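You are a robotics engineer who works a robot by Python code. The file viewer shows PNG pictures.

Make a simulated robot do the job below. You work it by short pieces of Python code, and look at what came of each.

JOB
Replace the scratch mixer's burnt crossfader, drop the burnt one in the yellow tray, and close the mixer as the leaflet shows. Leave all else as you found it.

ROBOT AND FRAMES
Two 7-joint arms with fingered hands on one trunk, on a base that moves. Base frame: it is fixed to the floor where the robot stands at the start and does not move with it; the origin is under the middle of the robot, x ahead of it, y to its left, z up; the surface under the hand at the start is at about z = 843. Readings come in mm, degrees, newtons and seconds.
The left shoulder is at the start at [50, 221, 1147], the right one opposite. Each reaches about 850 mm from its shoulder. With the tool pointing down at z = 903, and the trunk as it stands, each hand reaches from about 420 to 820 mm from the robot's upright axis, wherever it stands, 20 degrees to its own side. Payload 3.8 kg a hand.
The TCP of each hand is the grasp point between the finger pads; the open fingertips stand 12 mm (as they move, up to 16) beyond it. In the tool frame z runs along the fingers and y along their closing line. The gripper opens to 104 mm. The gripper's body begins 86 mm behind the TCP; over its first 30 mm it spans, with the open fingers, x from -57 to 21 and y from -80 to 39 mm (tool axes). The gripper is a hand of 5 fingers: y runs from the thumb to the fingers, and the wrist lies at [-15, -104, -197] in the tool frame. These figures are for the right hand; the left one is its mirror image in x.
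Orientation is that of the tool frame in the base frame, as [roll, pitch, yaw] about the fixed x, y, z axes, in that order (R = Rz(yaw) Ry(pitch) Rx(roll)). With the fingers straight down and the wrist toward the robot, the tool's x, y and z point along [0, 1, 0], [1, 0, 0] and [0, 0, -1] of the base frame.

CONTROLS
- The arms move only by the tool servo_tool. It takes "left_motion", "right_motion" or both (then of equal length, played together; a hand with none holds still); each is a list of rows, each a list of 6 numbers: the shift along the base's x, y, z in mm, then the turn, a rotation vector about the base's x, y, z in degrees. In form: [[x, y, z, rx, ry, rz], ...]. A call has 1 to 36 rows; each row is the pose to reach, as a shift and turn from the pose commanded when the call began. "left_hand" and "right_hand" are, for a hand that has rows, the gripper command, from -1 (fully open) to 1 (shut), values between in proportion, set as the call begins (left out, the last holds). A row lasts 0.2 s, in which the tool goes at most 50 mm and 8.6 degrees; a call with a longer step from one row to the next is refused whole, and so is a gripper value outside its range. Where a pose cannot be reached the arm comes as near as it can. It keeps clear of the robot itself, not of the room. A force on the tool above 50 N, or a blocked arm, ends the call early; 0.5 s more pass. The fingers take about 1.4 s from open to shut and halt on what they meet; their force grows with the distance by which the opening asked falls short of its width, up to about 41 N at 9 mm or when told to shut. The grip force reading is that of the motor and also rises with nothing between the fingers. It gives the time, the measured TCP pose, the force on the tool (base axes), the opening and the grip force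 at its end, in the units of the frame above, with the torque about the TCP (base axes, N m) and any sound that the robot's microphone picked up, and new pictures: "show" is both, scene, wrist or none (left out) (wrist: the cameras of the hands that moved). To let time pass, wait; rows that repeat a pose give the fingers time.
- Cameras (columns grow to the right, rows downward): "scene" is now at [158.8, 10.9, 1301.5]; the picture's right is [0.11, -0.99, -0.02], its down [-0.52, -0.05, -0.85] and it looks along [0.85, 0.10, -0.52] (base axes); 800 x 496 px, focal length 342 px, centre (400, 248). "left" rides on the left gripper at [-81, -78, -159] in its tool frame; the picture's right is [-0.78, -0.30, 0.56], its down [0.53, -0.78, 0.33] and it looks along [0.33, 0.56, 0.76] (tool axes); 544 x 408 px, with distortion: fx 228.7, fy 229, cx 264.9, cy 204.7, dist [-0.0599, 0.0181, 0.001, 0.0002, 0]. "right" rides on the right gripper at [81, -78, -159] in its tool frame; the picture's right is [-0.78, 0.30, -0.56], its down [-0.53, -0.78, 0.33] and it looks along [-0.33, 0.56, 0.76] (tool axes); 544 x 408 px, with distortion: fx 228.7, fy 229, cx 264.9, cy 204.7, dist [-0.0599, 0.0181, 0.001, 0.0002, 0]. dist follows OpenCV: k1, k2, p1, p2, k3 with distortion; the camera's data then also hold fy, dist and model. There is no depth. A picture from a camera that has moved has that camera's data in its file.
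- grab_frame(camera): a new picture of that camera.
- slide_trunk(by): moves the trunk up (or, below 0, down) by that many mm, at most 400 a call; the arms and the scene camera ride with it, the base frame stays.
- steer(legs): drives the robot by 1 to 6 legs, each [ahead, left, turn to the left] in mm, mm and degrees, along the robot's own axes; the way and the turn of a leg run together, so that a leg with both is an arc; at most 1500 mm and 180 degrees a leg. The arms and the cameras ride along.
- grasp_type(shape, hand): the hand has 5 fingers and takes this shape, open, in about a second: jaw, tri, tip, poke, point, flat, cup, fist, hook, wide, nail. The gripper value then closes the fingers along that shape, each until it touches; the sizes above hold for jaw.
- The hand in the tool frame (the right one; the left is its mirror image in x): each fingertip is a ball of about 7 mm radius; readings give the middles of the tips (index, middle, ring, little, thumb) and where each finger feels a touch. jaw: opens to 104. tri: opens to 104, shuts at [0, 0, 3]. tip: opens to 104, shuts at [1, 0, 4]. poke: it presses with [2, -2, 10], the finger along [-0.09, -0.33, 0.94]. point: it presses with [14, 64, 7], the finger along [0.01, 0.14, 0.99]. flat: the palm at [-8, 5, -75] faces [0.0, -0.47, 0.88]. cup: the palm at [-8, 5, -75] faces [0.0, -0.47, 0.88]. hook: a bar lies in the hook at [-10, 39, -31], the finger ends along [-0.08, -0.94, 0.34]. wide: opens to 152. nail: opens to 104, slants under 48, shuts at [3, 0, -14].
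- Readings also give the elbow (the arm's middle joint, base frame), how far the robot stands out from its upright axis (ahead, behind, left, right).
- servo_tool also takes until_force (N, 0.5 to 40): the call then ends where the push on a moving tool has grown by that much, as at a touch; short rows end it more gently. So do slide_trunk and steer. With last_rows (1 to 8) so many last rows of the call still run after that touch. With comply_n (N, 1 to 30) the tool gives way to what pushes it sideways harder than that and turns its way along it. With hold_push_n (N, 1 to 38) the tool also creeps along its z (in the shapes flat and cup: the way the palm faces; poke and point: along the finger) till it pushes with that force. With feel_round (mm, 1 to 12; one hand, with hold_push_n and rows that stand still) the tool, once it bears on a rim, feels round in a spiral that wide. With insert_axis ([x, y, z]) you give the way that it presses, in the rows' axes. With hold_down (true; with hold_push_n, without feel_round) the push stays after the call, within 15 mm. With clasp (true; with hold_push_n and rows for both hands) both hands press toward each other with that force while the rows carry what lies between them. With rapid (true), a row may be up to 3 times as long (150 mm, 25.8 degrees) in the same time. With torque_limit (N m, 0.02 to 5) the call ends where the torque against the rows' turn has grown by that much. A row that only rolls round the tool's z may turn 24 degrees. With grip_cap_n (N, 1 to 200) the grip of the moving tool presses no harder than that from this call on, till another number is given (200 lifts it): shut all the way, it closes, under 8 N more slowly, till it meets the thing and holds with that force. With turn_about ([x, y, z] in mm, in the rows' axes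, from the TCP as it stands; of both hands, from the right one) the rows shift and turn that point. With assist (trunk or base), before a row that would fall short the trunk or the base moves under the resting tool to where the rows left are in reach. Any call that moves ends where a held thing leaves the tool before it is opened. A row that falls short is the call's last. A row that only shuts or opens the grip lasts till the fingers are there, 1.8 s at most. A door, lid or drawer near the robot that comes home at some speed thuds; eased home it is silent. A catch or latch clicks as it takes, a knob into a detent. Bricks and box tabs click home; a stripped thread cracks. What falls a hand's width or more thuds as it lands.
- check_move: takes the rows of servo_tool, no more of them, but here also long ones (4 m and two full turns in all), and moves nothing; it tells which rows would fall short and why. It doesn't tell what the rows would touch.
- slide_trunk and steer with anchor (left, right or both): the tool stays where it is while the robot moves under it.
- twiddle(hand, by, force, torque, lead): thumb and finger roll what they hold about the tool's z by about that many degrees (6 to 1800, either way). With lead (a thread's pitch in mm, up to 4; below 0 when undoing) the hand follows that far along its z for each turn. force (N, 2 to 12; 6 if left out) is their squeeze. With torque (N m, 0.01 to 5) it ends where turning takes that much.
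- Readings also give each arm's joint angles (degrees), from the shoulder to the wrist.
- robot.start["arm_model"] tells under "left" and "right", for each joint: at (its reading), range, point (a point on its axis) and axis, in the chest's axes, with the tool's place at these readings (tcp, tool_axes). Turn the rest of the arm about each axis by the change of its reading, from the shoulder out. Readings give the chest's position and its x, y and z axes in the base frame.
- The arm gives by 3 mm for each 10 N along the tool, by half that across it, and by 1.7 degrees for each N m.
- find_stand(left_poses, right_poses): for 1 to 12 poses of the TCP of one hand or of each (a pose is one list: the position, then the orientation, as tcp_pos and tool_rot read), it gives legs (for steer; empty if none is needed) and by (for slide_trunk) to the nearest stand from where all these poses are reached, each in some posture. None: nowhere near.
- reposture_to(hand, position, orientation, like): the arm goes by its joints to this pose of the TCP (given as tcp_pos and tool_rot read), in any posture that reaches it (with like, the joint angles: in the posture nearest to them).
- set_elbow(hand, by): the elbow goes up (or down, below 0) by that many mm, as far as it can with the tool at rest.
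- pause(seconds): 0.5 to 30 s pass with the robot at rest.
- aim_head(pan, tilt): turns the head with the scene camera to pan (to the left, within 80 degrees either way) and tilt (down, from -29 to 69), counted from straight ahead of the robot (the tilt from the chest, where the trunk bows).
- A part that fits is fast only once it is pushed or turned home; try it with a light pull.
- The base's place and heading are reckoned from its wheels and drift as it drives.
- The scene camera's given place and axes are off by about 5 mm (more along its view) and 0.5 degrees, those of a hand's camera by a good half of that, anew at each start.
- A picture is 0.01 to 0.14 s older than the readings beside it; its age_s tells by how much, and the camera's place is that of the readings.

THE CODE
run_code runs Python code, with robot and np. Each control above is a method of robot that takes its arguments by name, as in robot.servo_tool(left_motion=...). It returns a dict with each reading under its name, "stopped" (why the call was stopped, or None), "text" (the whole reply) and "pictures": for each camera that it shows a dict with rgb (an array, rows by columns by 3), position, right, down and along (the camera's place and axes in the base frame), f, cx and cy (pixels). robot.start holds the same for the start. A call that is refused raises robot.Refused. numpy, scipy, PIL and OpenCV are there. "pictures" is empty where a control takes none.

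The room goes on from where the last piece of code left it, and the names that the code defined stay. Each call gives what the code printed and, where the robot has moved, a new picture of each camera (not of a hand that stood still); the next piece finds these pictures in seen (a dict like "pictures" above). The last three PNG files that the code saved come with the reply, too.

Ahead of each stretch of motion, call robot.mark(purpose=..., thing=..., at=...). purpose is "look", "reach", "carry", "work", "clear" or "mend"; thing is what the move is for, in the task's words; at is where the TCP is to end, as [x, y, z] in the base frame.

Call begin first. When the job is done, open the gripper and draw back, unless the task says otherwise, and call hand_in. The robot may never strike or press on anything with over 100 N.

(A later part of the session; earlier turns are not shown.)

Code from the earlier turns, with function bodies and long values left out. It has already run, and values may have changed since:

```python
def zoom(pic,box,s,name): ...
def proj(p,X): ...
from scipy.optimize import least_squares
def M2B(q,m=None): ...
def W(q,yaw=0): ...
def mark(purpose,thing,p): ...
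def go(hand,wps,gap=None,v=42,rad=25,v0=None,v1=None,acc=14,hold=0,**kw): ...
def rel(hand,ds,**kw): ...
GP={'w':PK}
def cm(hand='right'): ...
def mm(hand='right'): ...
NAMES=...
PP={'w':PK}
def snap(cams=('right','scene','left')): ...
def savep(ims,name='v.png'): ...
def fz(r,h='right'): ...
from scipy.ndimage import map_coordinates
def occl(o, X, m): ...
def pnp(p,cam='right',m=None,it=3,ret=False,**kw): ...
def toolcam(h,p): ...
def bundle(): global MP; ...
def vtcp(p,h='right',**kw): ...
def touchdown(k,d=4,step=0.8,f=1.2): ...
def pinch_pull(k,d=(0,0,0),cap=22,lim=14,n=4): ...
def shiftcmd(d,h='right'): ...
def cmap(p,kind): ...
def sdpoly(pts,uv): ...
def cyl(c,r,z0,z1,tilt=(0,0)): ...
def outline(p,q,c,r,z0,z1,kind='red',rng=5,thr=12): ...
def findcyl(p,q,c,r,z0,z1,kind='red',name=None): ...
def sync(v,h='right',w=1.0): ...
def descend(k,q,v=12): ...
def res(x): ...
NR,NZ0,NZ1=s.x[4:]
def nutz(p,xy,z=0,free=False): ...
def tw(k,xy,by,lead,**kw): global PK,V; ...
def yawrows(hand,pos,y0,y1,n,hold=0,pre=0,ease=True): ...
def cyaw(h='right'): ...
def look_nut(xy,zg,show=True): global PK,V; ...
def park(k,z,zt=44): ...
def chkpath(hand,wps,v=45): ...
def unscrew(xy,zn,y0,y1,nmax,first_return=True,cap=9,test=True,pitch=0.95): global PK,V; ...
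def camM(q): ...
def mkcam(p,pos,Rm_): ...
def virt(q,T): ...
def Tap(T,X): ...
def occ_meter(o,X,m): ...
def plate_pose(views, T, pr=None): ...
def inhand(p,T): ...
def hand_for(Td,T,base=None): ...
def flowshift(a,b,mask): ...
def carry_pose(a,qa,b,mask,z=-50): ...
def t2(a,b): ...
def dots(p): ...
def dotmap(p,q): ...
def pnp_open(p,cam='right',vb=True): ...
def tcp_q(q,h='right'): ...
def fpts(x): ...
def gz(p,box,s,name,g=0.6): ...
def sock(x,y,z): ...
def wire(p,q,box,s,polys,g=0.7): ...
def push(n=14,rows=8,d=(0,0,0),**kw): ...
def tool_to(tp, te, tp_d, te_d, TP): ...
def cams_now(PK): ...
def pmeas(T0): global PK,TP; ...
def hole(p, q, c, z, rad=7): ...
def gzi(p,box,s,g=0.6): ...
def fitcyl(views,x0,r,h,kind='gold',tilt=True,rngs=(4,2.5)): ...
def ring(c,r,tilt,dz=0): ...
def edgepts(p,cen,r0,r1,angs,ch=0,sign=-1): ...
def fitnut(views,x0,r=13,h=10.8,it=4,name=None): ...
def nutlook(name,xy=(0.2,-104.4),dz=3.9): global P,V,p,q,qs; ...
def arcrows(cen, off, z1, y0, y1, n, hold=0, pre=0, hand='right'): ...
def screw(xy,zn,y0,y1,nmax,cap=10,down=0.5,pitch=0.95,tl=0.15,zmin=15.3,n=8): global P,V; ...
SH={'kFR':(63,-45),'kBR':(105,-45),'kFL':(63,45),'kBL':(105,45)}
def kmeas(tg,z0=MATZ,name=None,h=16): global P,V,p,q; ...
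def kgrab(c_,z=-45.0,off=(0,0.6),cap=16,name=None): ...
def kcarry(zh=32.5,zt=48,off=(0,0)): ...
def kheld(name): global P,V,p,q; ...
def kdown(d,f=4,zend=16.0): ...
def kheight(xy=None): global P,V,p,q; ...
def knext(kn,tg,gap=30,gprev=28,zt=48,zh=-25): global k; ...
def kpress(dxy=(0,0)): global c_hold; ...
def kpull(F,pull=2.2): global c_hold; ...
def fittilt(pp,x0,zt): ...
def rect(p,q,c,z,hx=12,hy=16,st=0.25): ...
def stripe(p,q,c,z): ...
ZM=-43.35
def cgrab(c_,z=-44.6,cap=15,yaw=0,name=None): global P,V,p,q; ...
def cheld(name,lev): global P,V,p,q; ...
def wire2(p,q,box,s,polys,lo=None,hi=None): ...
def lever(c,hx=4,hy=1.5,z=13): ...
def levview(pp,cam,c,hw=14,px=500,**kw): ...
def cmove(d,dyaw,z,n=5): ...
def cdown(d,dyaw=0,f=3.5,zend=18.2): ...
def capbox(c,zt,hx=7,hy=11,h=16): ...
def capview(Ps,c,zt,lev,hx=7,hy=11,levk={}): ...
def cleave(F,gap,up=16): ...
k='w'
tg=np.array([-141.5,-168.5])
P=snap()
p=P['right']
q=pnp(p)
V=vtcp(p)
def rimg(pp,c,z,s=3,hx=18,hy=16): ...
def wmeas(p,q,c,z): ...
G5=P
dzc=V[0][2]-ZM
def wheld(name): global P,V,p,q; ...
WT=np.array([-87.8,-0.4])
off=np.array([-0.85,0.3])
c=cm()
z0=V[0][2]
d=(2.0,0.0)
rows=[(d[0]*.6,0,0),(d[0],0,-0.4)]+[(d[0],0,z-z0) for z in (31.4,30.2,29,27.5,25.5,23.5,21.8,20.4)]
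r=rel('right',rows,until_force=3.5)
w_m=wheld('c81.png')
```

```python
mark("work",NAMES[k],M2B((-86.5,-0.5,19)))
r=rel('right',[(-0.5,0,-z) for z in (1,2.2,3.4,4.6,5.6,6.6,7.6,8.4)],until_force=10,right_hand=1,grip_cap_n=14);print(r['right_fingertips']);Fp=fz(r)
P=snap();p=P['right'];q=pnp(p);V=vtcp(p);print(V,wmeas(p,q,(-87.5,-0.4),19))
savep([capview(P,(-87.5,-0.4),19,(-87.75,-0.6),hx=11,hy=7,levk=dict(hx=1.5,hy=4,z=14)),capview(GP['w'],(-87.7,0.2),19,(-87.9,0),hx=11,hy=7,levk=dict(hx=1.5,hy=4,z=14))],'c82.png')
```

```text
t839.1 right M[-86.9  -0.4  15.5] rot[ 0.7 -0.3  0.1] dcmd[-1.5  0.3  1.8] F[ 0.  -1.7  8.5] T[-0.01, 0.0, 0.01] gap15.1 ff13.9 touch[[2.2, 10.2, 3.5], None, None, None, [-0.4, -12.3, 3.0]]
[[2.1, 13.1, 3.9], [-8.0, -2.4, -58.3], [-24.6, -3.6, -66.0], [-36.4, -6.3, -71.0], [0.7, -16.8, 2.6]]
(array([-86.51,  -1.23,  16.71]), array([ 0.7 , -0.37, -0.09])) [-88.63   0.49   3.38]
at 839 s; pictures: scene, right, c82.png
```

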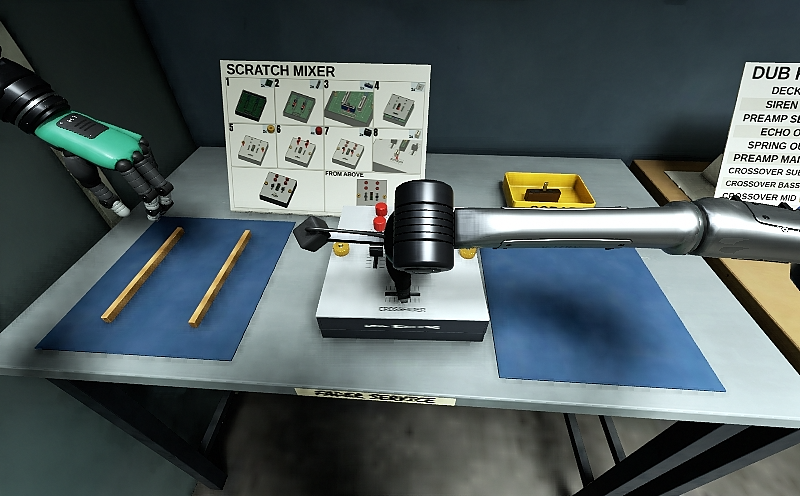

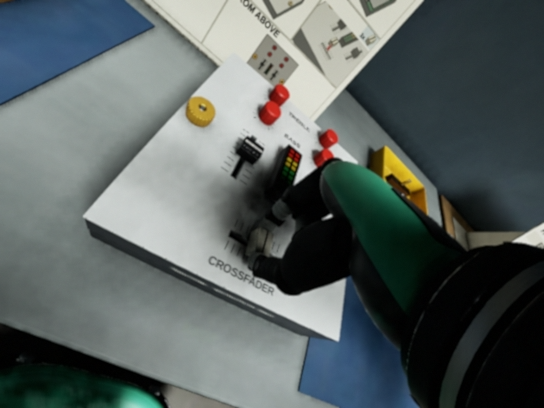

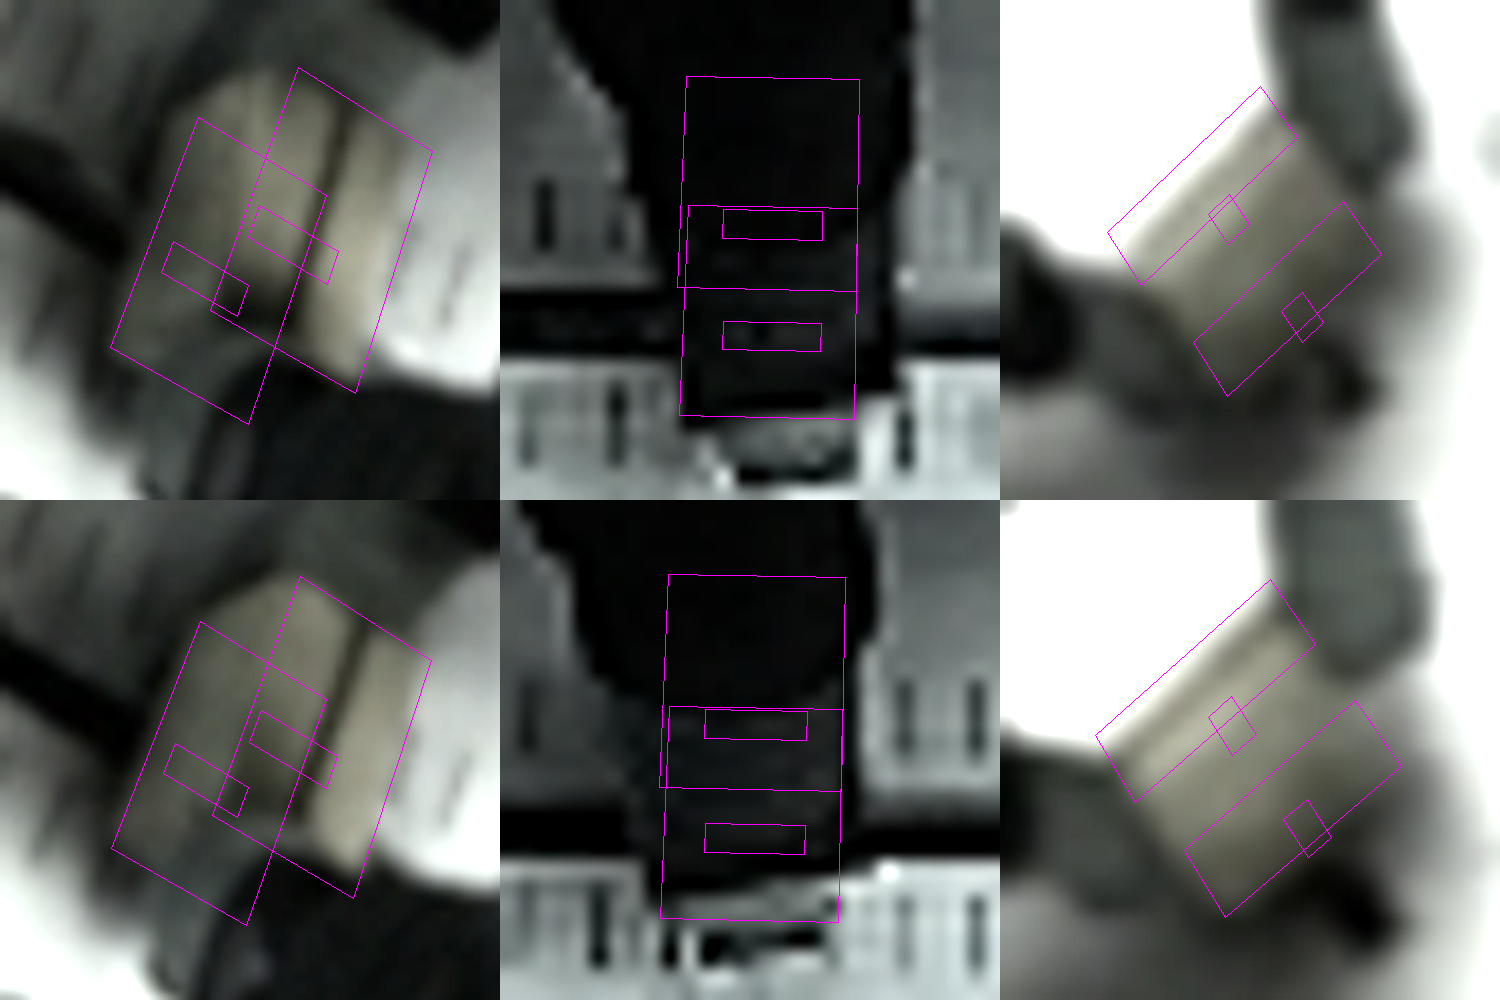

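```python
r=cleave(Fp,34,up=18);sync(mm())
c=cm();end=(-150,-200,120);mark("clear",NAMES[k],M2B(end))
wps=[W((c[0]-2,c[1]-4,85),0),W(end,0)];print(chkpath('right',wps))
r=go('right',wps,gap=80,v=44,rad=30,v0=14,v1=4,acc=11)
P=snap();PF=P
zoom(P['scene'],(290,160,610,360),4.5,'f1.png');gz(P['right'],(40,20,340,260),4,'f2.png',0.85);gz(P['left'],(130,20,340,180),6,'f3.png',0.9)
```

```text
t839.8 right M[-86.8  -0.6  16. ] rot[ 0.7 -0.1  0.2] dcmd[-1.4  0.1 -1.2] F[-0.6 -1.   3.2] T[0.04, 0.0, 0.02] gap15.1 ff14.3 touch[[1.8, 10.5, 3.9], None, None, None, [0.0, -12.1, 2.9]]
t842.3 right M[-84.6  -0.5  33.8] rot[ 0.6 -0.1  0.2] dcmd[ 0.8  0.2 -1.4] F[-0.   0.1  0.1] T[0.01, -0.04, 0.02] gap35.6 ff0.2 touch
every row is in reach
t844.4 right M[-151.9 -199.1  120.9] rot[ 0.6 -0.1  0.7] dcmd[-1.9  0.9  0.9] F[ 0.1 -0.8  0.1] T[0.02, 0.02, 0.04] gap80.5 ff0.1 touch
at 844 s; pictures: scene, right, f1.png, f2.png, f3.png
```

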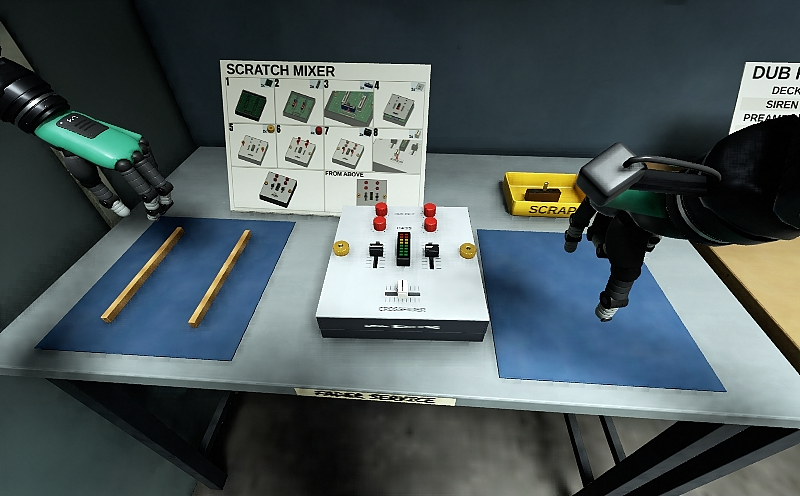

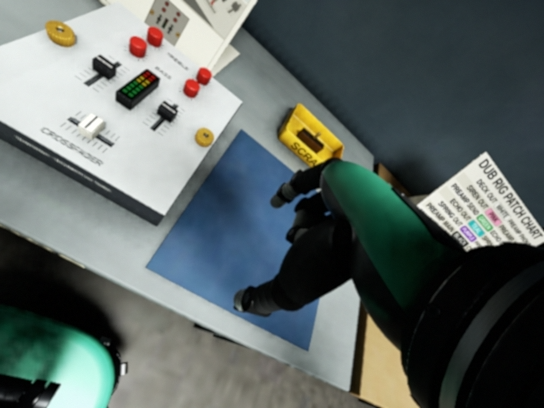

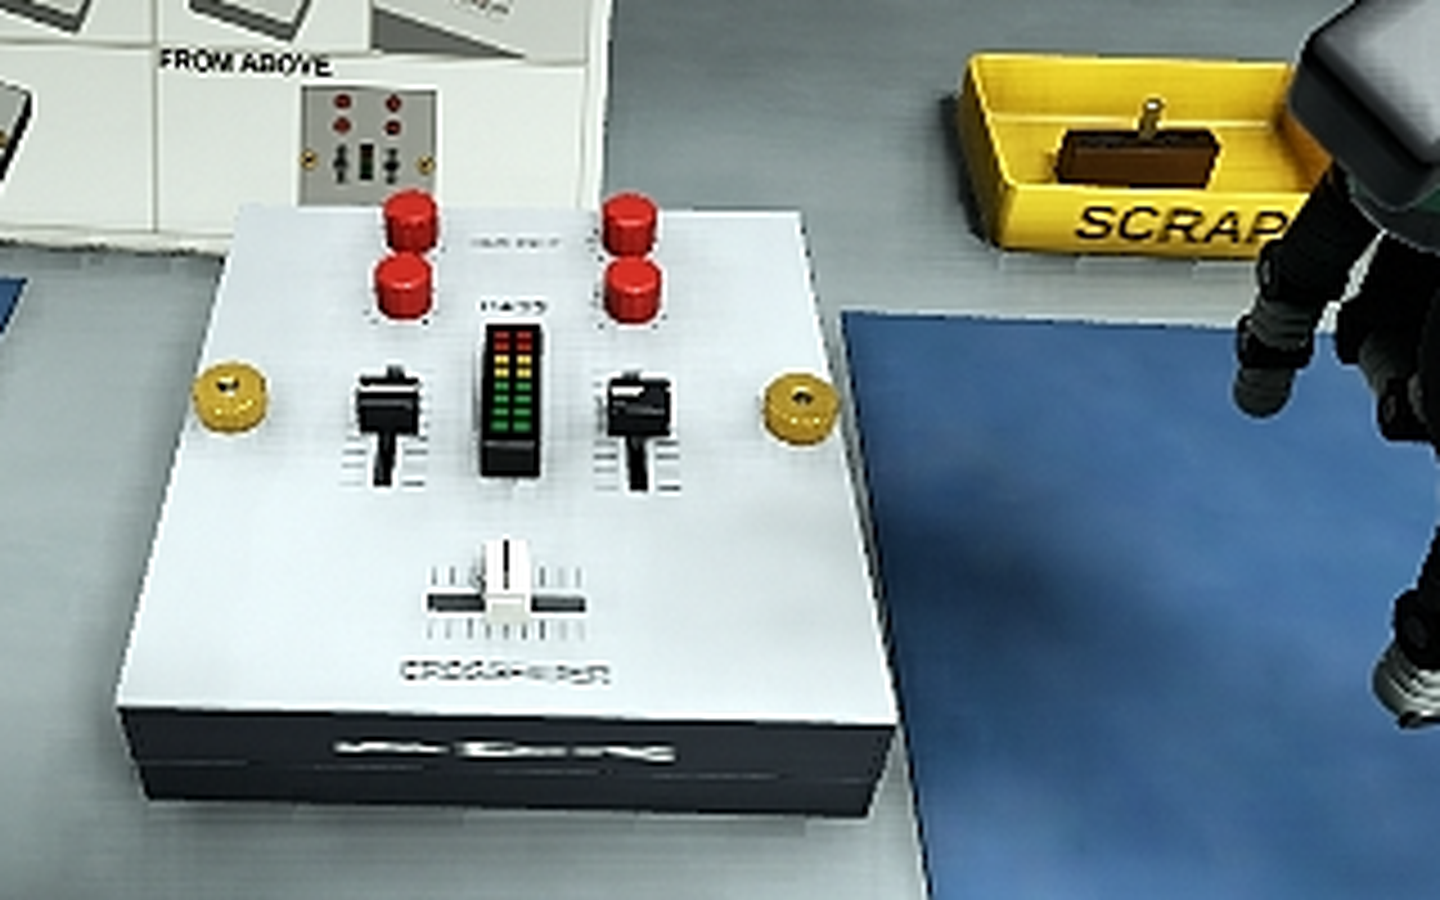

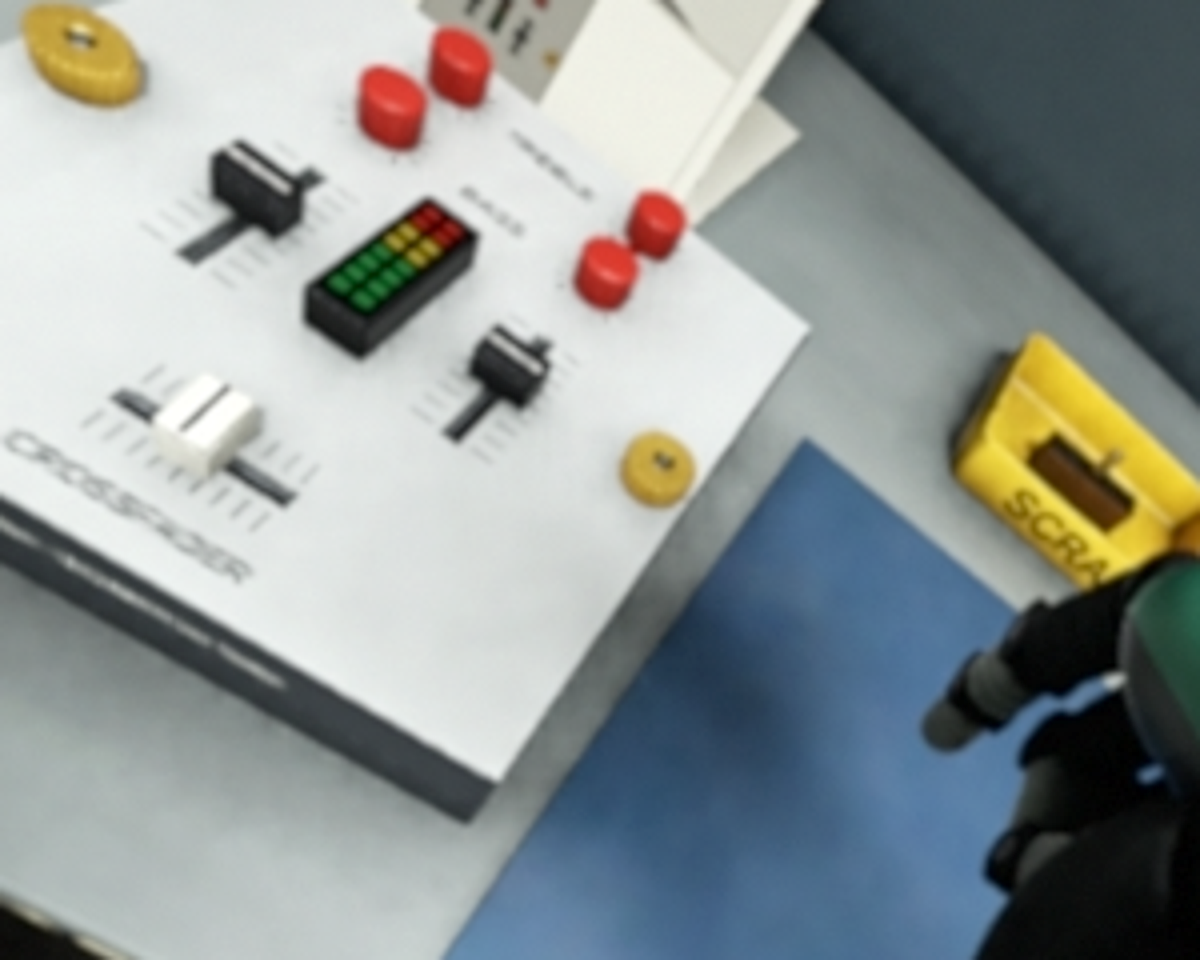

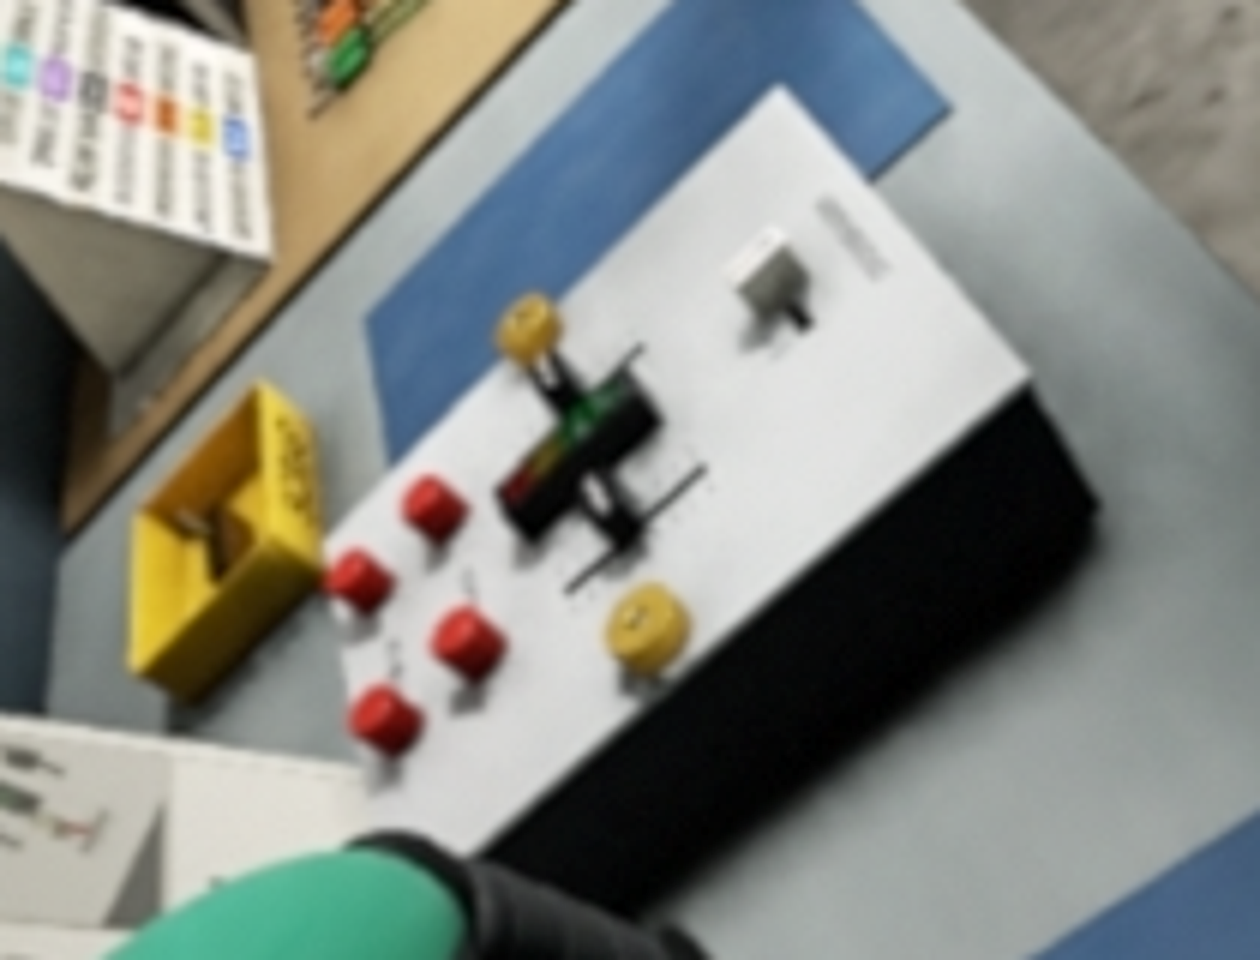

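```python
def tri_cyl(Ps,c,r,z0,z1,kind,cams=('right','scene','left')):
    vs=[(Ps[cm_],pnp(Ps[cm_],cm_)) for cm_ in cams];x=np.array([c[0],c[1],0.])
    for rng in (3,2):
        os_=[outline(p_,q_,x[:2],r,z0+x[2],z1+x[2],kind,rng) for p_,q_ in vs]
        def rs(x):
            out=[]
            for o,(p_,q_) in zip(os_,vs):
                if len(o)==0: continue
                d=sdpoly(o,proj(q_,M2B(cyl(x[:2],r,z0+x[2],z1+x[2]))));out.append(np.sign(d)*np.sqrt(np.log1p((d/0.5)**2)))
            return np.concatenate(out)
        x=least_squares(rs,x).x
    return np.round(x,1)
for nm,c0,r_,z0,z1,kd in [(kk,SH[kk],10.4,2.5,18.4,'red') for kk in SH]+[('nR',(0,-104),NR,NZ0,NZ1,'gold'),('nL',(0,104),NR,NZ0,NZ1,'gold')]:
    print(nm,'now',tri_cyl(PF,c0,r_,z0,z1,kd),'| scene+left now',tri_cyl(PF,c0,r_,z0,z1,kd,('scene','left')),'early',tri_cyl(PP['w'],c0,r_,z0,z1,kd,('scene','left')))
p=PF['right'];q=pnp(p)
print('caps',stripe(p,q,(-5,44.5),19),stripe(p,q,(-5,-45.5),19),wmeas(p,q,(-87.5,-0.4),19))
print('scene pose corr now/early',pnp(PF['scene'],'scene',ret=True)[1],pnp(PP['w']['scene'],'scene',ret=True)[1])
def top(Ps,cam='scene',z=10):
    im,xs,ys=rect(Ps[cam],pnp(Ps[cam],cam),(0,0),z,150,140,0.5);return np.clip(im,0,255).astype('u1')[::-1,::-1]
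savep([np.hstack([top(PP['w']),top(PF)])],'f4.png')
```

```text
kFR now [ 63.1 -46.4   0.1] | scene+left now [ 62.7 -46.3   0.4] early [ 62.7 -45.2   0.3]
kBR now [105.4 -46.3  -0. ] | scene+left now [105.3 -46.3   0.4] early [104.8 -45.3   0.5]
kFL now [63.1 43.4  0.5] | scene+left now [62.7 43.5  0.6] early [62.3 44.8  0.7]
kBL now [105.3  43.3   0.6] | scene+left now [104.8  43.5   0.8] early [103.   44.4   1.5]
nR now [   0.1 -104.9    0.2] | scene+left now [   0.  -104.9    0.4] early [   0.2 -103.9    0. ]
nL now [  1.1 102.9   0.3] | scene+left now [  0.5 103.    0.6] early [ -0.1 103.9   0.5]
caps [-4.72 51.66 33.55 -0.83] [ -4.42 -38.34 -55.97  -0.54] [-88.06  -0.45   3.58]
scene pose corr now/early [ 0.21 -0.21  0.04  0.02  0.04  0.02] [ 0.14 -0.22 -0.04 -0.   -0.01  0.01]
at 844 s; pictures: f4.png
```

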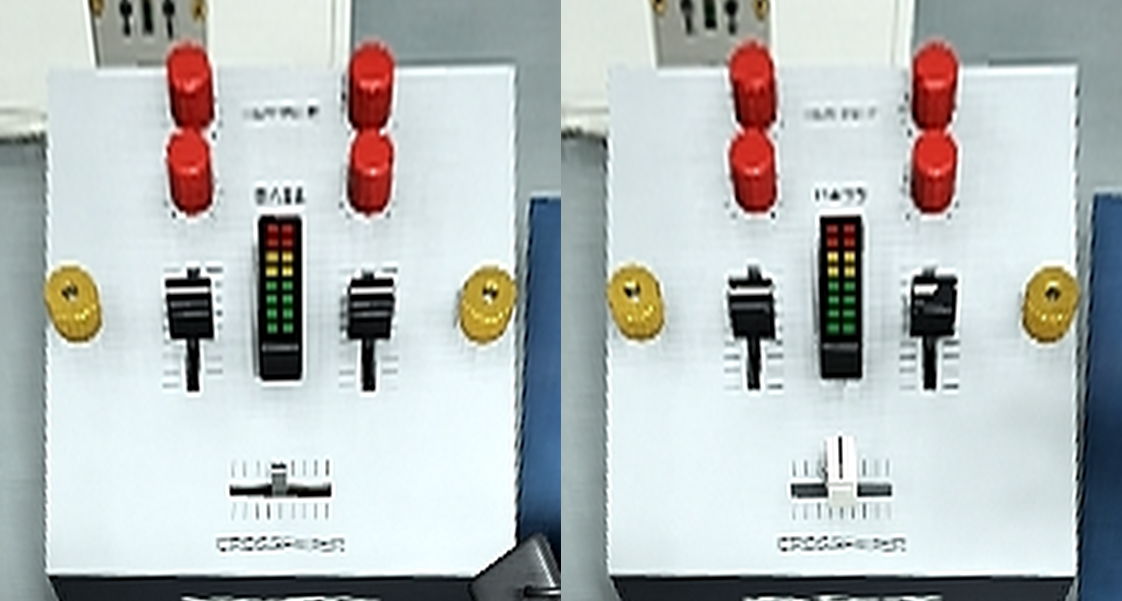

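Request:
hand_in()

```text
Handed in.
```

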